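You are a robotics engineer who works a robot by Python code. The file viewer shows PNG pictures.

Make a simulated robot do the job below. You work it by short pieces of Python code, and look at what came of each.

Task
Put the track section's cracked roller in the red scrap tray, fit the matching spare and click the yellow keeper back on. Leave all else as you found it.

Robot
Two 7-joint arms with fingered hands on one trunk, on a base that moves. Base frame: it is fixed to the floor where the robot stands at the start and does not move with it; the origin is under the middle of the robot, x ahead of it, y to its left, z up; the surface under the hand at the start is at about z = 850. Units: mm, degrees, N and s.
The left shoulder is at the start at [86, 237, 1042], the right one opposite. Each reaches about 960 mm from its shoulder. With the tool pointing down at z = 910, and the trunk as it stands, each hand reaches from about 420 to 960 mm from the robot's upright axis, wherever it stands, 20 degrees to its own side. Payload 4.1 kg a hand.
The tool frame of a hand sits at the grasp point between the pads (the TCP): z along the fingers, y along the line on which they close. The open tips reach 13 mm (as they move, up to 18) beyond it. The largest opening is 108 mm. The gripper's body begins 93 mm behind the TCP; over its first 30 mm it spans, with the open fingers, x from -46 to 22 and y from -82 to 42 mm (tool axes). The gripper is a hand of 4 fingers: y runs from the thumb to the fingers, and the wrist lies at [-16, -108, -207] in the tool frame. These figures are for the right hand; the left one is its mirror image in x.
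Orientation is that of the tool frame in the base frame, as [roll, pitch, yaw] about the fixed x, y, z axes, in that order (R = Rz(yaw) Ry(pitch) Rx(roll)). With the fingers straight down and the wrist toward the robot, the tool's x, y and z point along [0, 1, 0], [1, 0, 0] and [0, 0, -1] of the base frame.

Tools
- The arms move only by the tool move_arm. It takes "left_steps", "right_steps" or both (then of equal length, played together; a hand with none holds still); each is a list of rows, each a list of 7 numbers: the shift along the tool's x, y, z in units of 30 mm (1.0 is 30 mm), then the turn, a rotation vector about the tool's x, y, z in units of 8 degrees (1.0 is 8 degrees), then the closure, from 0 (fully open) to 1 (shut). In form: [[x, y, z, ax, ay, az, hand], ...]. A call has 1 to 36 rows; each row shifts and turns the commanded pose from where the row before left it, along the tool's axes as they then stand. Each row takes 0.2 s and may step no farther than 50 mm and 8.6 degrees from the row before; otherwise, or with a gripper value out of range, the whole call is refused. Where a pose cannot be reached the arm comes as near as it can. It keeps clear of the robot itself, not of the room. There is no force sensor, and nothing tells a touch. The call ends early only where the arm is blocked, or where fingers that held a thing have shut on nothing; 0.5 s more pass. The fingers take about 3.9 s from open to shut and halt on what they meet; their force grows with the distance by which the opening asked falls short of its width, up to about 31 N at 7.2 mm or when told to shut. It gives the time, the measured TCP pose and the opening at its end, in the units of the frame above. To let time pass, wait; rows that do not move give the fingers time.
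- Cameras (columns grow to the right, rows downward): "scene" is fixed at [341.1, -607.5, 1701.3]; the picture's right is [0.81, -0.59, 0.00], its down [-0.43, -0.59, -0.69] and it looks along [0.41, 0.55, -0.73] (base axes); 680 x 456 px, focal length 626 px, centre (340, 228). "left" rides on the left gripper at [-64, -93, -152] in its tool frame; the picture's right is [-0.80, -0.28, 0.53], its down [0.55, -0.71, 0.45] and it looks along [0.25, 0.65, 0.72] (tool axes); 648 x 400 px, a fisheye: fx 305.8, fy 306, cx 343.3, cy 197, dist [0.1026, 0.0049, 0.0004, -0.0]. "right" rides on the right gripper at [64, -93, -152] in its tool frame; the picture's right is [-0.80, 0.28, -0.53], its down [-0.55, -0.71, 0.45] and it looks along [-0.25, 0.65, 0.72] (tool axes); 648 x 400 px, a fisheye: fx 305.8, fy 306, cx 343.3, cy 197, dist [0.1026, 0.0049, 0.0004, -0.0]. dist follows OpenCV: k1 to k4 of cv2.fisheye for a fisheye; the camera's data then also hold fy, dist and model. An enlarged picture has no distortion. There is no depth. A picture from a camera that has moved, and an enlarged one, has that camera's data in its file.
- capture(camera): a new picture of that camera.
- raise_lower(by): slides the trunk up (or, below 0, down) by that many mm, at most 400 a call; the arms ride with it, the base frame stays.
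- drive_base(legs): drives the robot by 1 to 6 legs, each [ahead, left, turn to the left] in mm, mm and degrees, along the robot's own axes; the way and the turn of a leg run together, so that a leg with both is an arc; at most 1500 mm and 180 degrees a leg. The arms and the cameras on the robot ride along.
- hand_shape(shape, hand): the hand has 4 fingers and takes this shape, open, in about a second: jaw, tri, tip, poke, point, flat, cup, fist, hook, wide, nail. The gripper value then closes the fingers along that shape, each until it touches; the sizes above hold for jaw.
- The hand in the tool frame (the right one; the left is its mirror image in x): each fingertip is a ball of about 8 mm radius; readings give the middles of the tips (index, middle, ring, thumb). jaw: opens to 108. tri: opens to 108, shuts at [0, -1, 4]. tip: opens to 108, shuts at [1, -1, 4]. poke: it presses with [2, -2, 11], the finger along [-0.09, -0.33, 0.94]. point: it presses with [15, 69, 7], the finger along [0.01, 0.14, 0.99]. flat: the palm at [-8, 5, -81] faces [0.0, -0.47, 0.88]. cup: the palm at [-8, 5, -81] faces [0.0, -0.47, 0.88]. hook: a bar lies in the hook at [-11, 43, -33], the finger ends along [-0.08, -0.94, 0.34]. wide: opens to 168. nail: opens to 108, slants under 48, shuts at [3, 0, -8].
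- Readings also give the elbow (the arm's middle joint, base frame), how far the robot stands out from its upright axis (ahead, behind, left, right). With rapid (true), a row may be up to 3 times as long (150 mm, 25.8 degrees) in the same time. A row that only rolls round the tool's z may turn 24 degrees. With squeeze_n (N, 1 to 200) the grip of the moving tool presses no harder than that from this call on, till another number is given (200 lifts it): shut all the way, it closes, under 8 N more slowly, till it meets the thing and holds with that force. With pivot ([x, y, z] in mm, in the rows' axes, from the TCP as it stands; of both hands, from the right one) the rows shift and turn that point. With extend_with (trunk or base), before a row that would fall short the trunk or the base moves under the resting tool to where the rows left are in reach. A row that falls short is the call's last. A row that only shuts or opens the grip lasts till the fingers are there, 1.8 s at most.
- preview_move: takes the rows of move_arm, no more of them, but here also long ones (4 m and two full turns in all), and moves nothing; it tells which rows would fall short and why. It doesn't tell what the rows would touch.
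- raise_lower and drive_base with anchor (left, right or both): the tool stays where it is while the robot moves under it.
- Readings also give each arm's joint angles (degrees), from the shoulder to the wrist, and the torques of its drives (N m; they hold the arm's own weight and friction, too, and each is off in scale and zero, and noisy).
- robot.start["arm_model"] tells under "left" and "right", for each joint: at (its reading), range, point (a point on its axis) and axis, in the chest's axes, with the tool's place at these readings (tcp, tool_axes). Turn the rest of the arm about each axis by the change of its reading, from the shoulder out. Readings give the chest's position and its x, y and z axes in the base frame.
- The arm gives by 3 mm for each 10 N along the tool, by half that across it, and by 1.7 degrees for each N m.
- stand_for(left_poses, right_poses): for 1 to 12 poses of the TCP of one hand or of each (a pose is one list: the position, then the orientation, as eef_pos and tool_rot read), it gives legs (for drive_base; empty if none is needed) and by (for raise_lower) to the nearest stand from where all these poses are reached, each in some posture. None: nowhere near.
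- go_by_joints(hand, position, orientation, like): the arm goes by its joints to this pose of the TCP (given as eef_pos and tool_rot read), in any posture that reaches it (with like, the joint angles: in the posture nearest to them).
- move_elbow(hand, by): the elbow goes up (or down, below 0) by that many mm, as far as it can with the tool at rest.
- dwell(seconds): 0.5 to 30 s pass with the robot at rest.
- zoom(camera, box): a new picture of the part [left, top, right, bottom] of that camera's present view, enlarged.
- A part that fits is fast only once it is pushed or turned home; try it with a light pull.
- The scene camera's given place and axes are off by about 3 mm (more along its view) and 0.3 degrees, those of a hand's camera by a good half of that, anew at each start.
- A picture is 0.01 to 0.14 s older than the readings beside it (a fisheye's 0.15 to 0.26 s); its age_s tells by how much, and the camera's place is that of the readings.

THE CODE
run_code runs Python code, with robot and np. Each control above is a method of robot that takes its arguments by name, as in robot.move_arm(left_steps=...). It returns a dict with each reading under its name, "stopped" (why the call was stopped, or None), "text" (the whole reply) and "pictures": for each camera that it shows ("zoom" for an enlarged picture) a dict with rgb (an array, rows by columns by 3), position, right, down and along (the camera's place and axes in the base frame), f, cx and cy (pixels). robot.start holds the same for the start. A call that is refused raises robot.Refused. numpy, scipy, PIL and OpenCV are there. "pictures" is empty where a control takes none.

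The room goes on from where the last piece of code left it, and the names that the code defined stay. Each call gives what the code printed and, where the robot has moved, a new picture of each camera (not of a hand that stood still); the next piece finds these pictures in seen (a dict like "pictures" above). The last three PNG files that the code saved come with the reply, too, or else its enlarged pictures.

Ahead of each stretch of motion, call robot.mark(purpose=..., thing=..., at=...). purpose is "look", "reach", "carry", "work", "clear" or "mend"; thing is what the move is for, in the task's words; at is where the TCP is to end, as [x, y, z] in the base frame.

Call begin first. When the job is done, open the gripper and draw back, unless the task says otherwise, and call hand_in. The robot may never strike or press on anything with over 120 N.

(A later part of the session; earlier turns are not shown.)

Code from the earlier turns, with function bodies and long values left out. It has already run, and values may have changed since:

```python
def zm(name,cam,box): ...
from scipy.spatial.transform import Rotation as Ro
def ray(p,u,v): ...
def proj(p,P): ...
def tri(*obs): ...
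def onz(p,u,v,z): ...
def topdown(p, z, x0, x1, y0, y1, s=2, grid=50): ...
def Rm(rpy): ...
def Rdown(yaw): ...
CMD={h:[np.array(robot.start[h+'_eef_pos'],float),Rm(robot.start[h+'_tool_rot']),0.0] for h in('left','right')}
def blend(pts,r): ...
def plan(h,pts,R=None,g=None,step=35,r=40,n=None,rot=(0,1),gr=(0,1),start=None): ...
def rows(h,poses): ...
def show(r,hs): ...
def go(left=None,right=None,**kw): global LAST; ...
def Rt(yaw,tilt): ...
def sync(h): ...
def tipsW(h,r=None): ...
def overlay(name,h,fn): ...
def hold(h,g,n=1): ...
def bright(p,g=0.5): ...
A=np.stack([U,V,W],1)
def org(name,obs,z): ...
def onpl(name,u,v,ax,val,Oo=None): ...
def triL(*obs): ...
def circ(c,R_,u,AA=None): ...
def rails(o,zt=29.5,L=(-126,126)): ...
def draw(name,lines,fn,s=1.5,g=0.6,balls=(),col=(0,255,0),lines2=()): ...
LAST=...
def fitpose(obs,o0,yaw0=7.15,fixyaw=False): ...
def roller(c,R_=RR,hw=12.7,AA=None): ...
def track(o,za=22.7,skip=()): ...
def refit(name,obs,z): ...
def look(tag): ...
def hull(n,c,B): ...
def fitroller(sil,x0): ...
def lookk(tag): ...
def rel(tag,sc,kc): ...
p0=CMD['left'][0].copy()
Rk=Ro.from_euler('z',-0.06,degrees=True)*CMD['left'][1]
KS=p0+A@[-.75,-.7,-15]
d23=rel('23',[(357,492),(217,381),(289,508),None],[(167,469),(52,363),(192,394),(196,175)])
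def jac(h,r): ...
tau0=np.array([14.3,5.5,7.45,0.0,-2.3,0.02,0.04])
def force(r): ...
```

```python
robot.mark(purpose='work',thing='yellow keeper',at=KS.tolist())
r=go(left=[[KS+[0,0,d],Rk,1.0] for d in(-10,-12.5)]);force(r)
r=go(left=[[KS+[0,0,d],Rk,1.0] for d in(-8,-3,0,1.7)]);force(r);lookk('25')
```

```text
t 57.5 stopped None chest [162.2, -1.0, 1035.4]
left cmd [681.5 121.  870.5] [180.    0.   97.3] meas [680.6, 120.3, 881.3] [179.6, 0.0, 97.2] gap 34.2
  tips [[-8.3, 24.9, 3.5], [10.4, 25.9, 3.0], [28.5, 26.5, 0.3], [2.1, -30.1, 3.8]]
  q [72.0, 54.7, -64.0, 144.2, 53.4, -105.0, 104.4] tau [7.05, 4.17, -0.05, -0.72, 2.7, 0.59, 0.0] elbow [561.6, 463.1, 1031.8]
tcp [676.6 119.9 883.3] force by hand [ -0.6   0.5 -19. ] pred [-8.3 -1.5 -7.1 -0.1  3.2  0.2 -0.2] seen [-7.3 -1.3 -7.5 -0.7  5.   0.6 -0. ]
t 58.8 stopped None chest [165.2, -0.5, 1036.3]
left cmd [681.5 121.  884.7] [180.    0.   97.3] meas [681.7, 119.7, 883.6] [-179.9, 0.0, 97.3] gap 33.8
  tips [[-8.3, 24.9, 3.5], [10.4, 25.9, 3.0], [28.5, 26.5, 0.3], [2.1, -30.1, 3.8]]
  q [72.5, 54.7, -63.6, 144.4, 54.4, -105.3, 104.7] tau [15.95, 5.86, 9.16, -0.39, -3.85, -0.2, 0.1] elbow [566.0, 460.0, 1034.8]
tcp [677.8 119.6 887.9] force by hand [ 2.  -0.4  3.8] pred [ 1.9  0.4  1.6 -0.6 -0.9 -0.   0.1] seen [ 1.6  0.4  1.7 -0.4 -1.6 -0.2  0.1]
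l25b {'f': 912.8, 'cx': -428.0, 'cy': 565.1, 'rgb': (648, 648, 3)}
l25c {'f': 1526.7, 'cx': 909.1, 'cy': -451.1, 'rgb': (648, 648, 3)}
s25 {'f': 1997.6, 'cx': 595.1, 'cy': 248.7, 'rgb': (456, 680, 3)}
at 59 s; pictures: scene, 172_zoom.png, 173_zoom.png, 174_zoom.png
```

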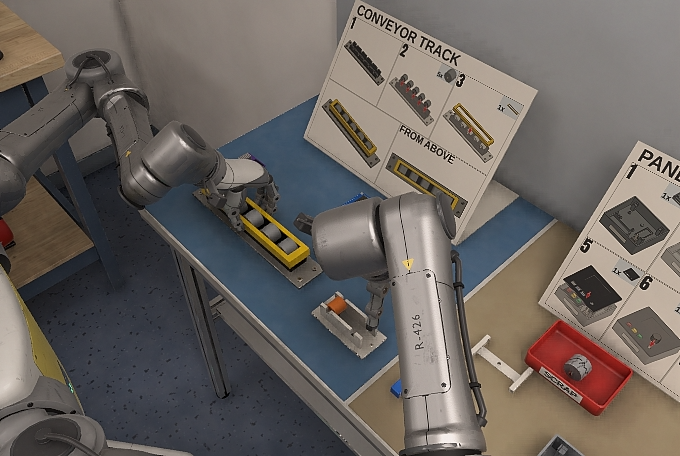

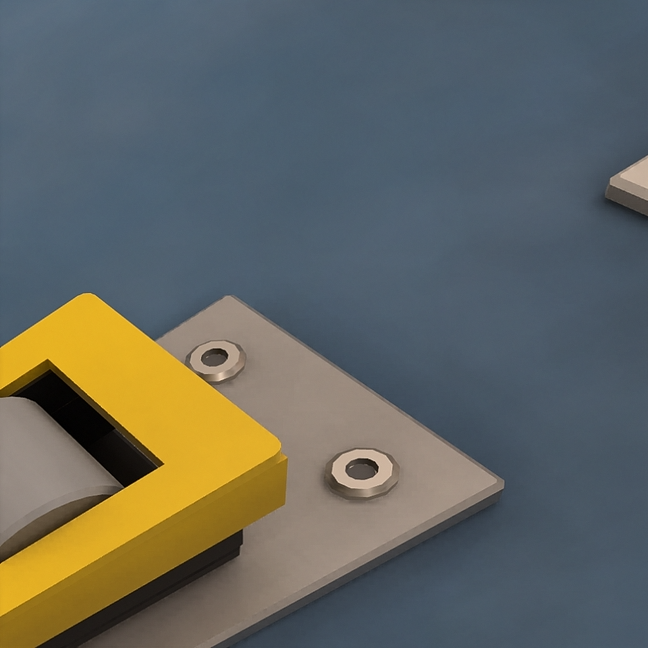

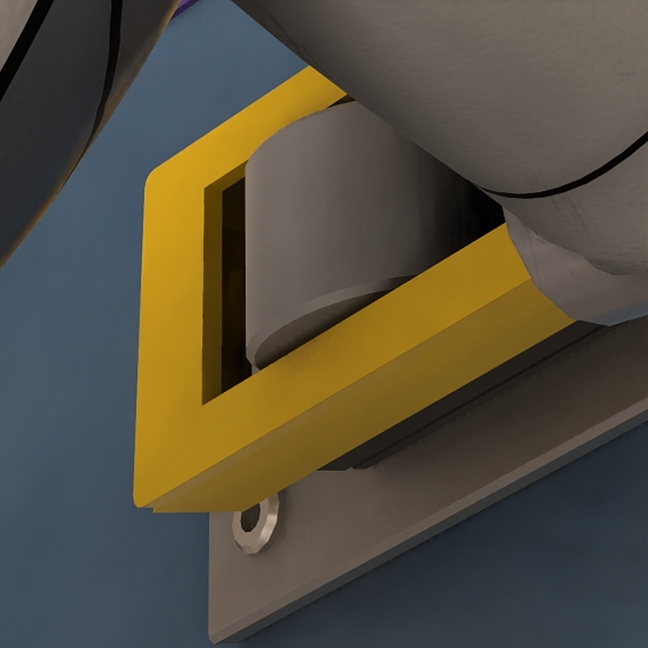

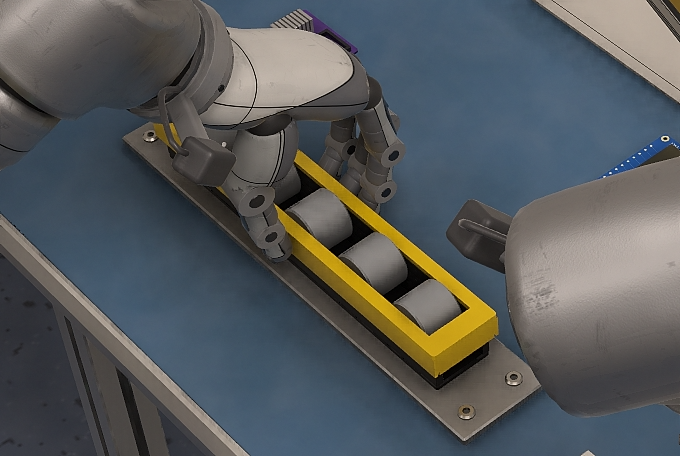

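```python
d25=rel('25',[(362,469),(215,357),(250,517),None],[(164,464),(48,359),(202,405),(204,187)])
if d25[2]<0.4:
    end=np.array([690,330,1020.])
    robot.mark(purpose='clear',thing='yellow keeper',at=end.tolist())
    r=go(left=hold('left',0.38,1))
    pl=plan('left',[CMD['left'][0]+[0,0,90],end],g=0.0,step=34,r=55,gr=(0.1,1))
    pv=robot.preview_move(left_steps=rows('left',pl))['text'];print(pv)
    if r['left_finger_gap']>55 and pv.startswith('every'):
        r=go(left=pl)
    zm('s26','scene',[185,168,335,293]);zm('r26','right',[0,90,125,215]);zm('s26t','scene',[500,300,660,430])
```

```text
fit [679.25, 125.21, 857.17, 7.19] res [0.1 0.1 0. ]
fit [679.54, 125.48, 856.74, 7.18] res [0.1 0.1 0.2 0.2]
25 keeper-track [0.33, 0.22, -0.43, -0.02]
t 60.4 stopped None chest [165.0, -0.6, 1036.5]
left cmd [681.5 121.  884.7] [180.    0.   97.3] meas [681.2, 120.4, 884.9] [-179.8, -0.2, 97.4] gap 67.6
  tips [[-8.0, 40.9, 4.0], [10.0, 40.5, 3.9], [28.4, 41.8, 0.3], [4.3, -41.7, 3.1]]
  q [72.7, 54.7, -63.5, 144.3, 54.7, -105.5, 104.8] tau [14.28, 5.48, 7.63, 0.29, -2.26, -0.04, -0.03] elbow [562.7, 460.8, 1037.8]
every row is in reach
left fingertips at the last pose, as now bent (base frame): [[731.0, 325.0, 1015.0], [729.0, 343.0, 1016.0], [728.0, 361.0, 1020.0], [648.0, 327.0, 1017.0]]
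t 63.0 stopped None chest [165.7, 1.1, 1035.9]
left cmd [ 690.  330. 1020.] [180.    0.   97.3] meas [690.1, 330.5, 1022.3] [-179.9, -0.1, 97.3] gap 106.9
  tips [[-7.6, 58.6, 3.9], [10.2, 61.5, 3.7], [28.4, 62.8, -0.3], [8.2, -62.6, 2.2]]
  q [77.1, 95.1, -51.6, 137.8, 80.8, -81.8, 72.5] tau [9.35, 5.71, 7.45, -2.9, -2.35, 0.15, 0.01] elbow [359.1, 590.3, 1159.4]
s26 {'f': 2285.2, 'cx': 631.8, 'cy': 218.9, 'rgb': (456, 680, 3)}
r26 {'f': 758.2, 'cx': 1262.3, 'cy': 488.8, 'rgb': (648, 648, 3)}
s26t {'f': 2197.3, 'cx': -501.8, 'cy': -252.6, 'rgb': (456, 680, 3)}
at 63 s; pictures: scene, left, 179_zoom.png, 180_zoom.png, 181_zoom.png
```

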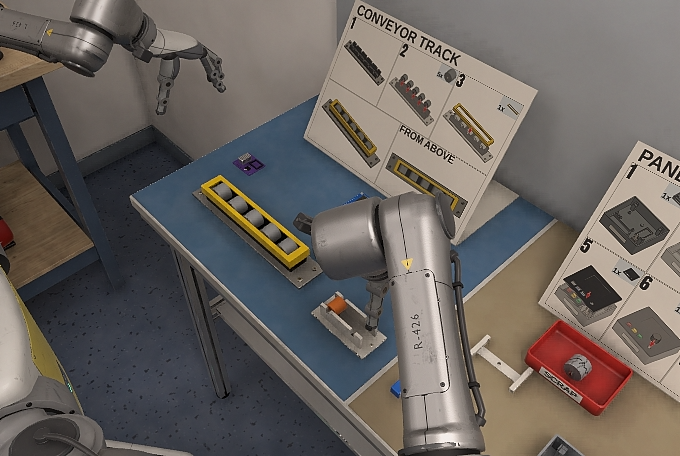

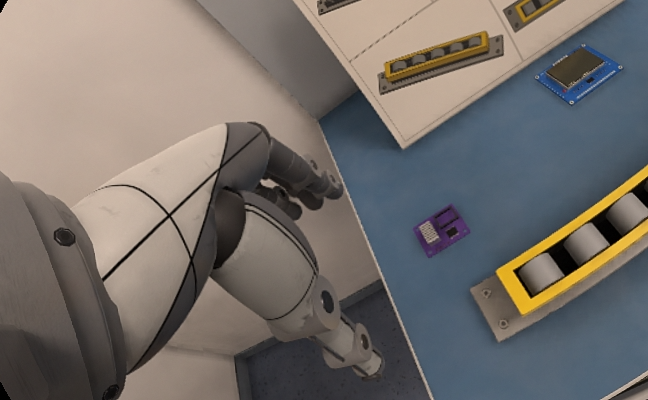

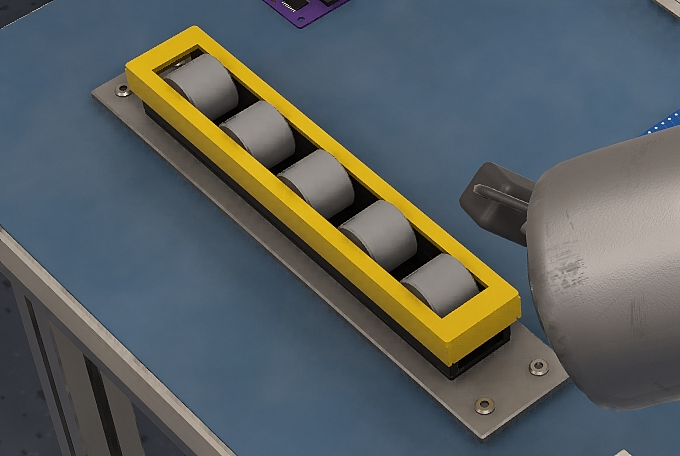

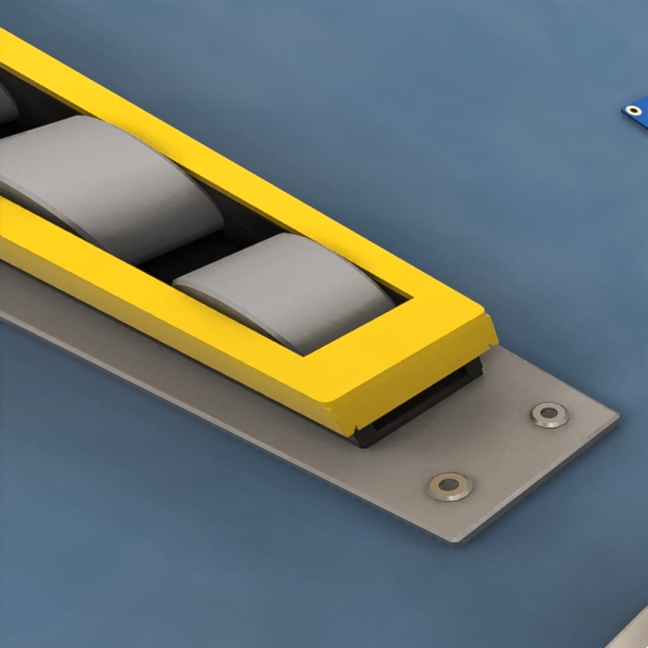

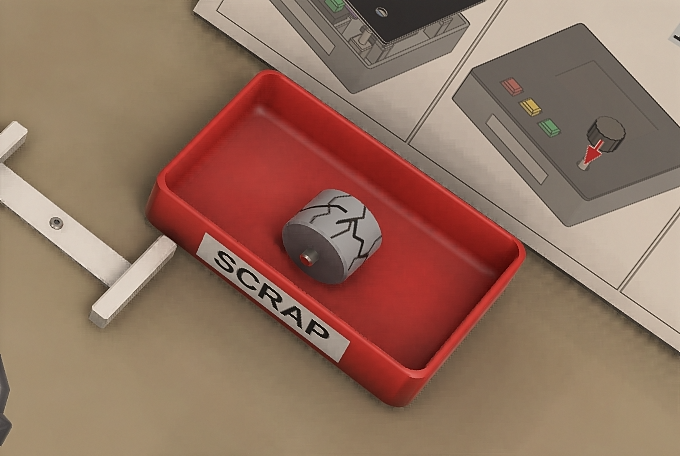

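Request:
hand_in()

```text
Handed in.
```

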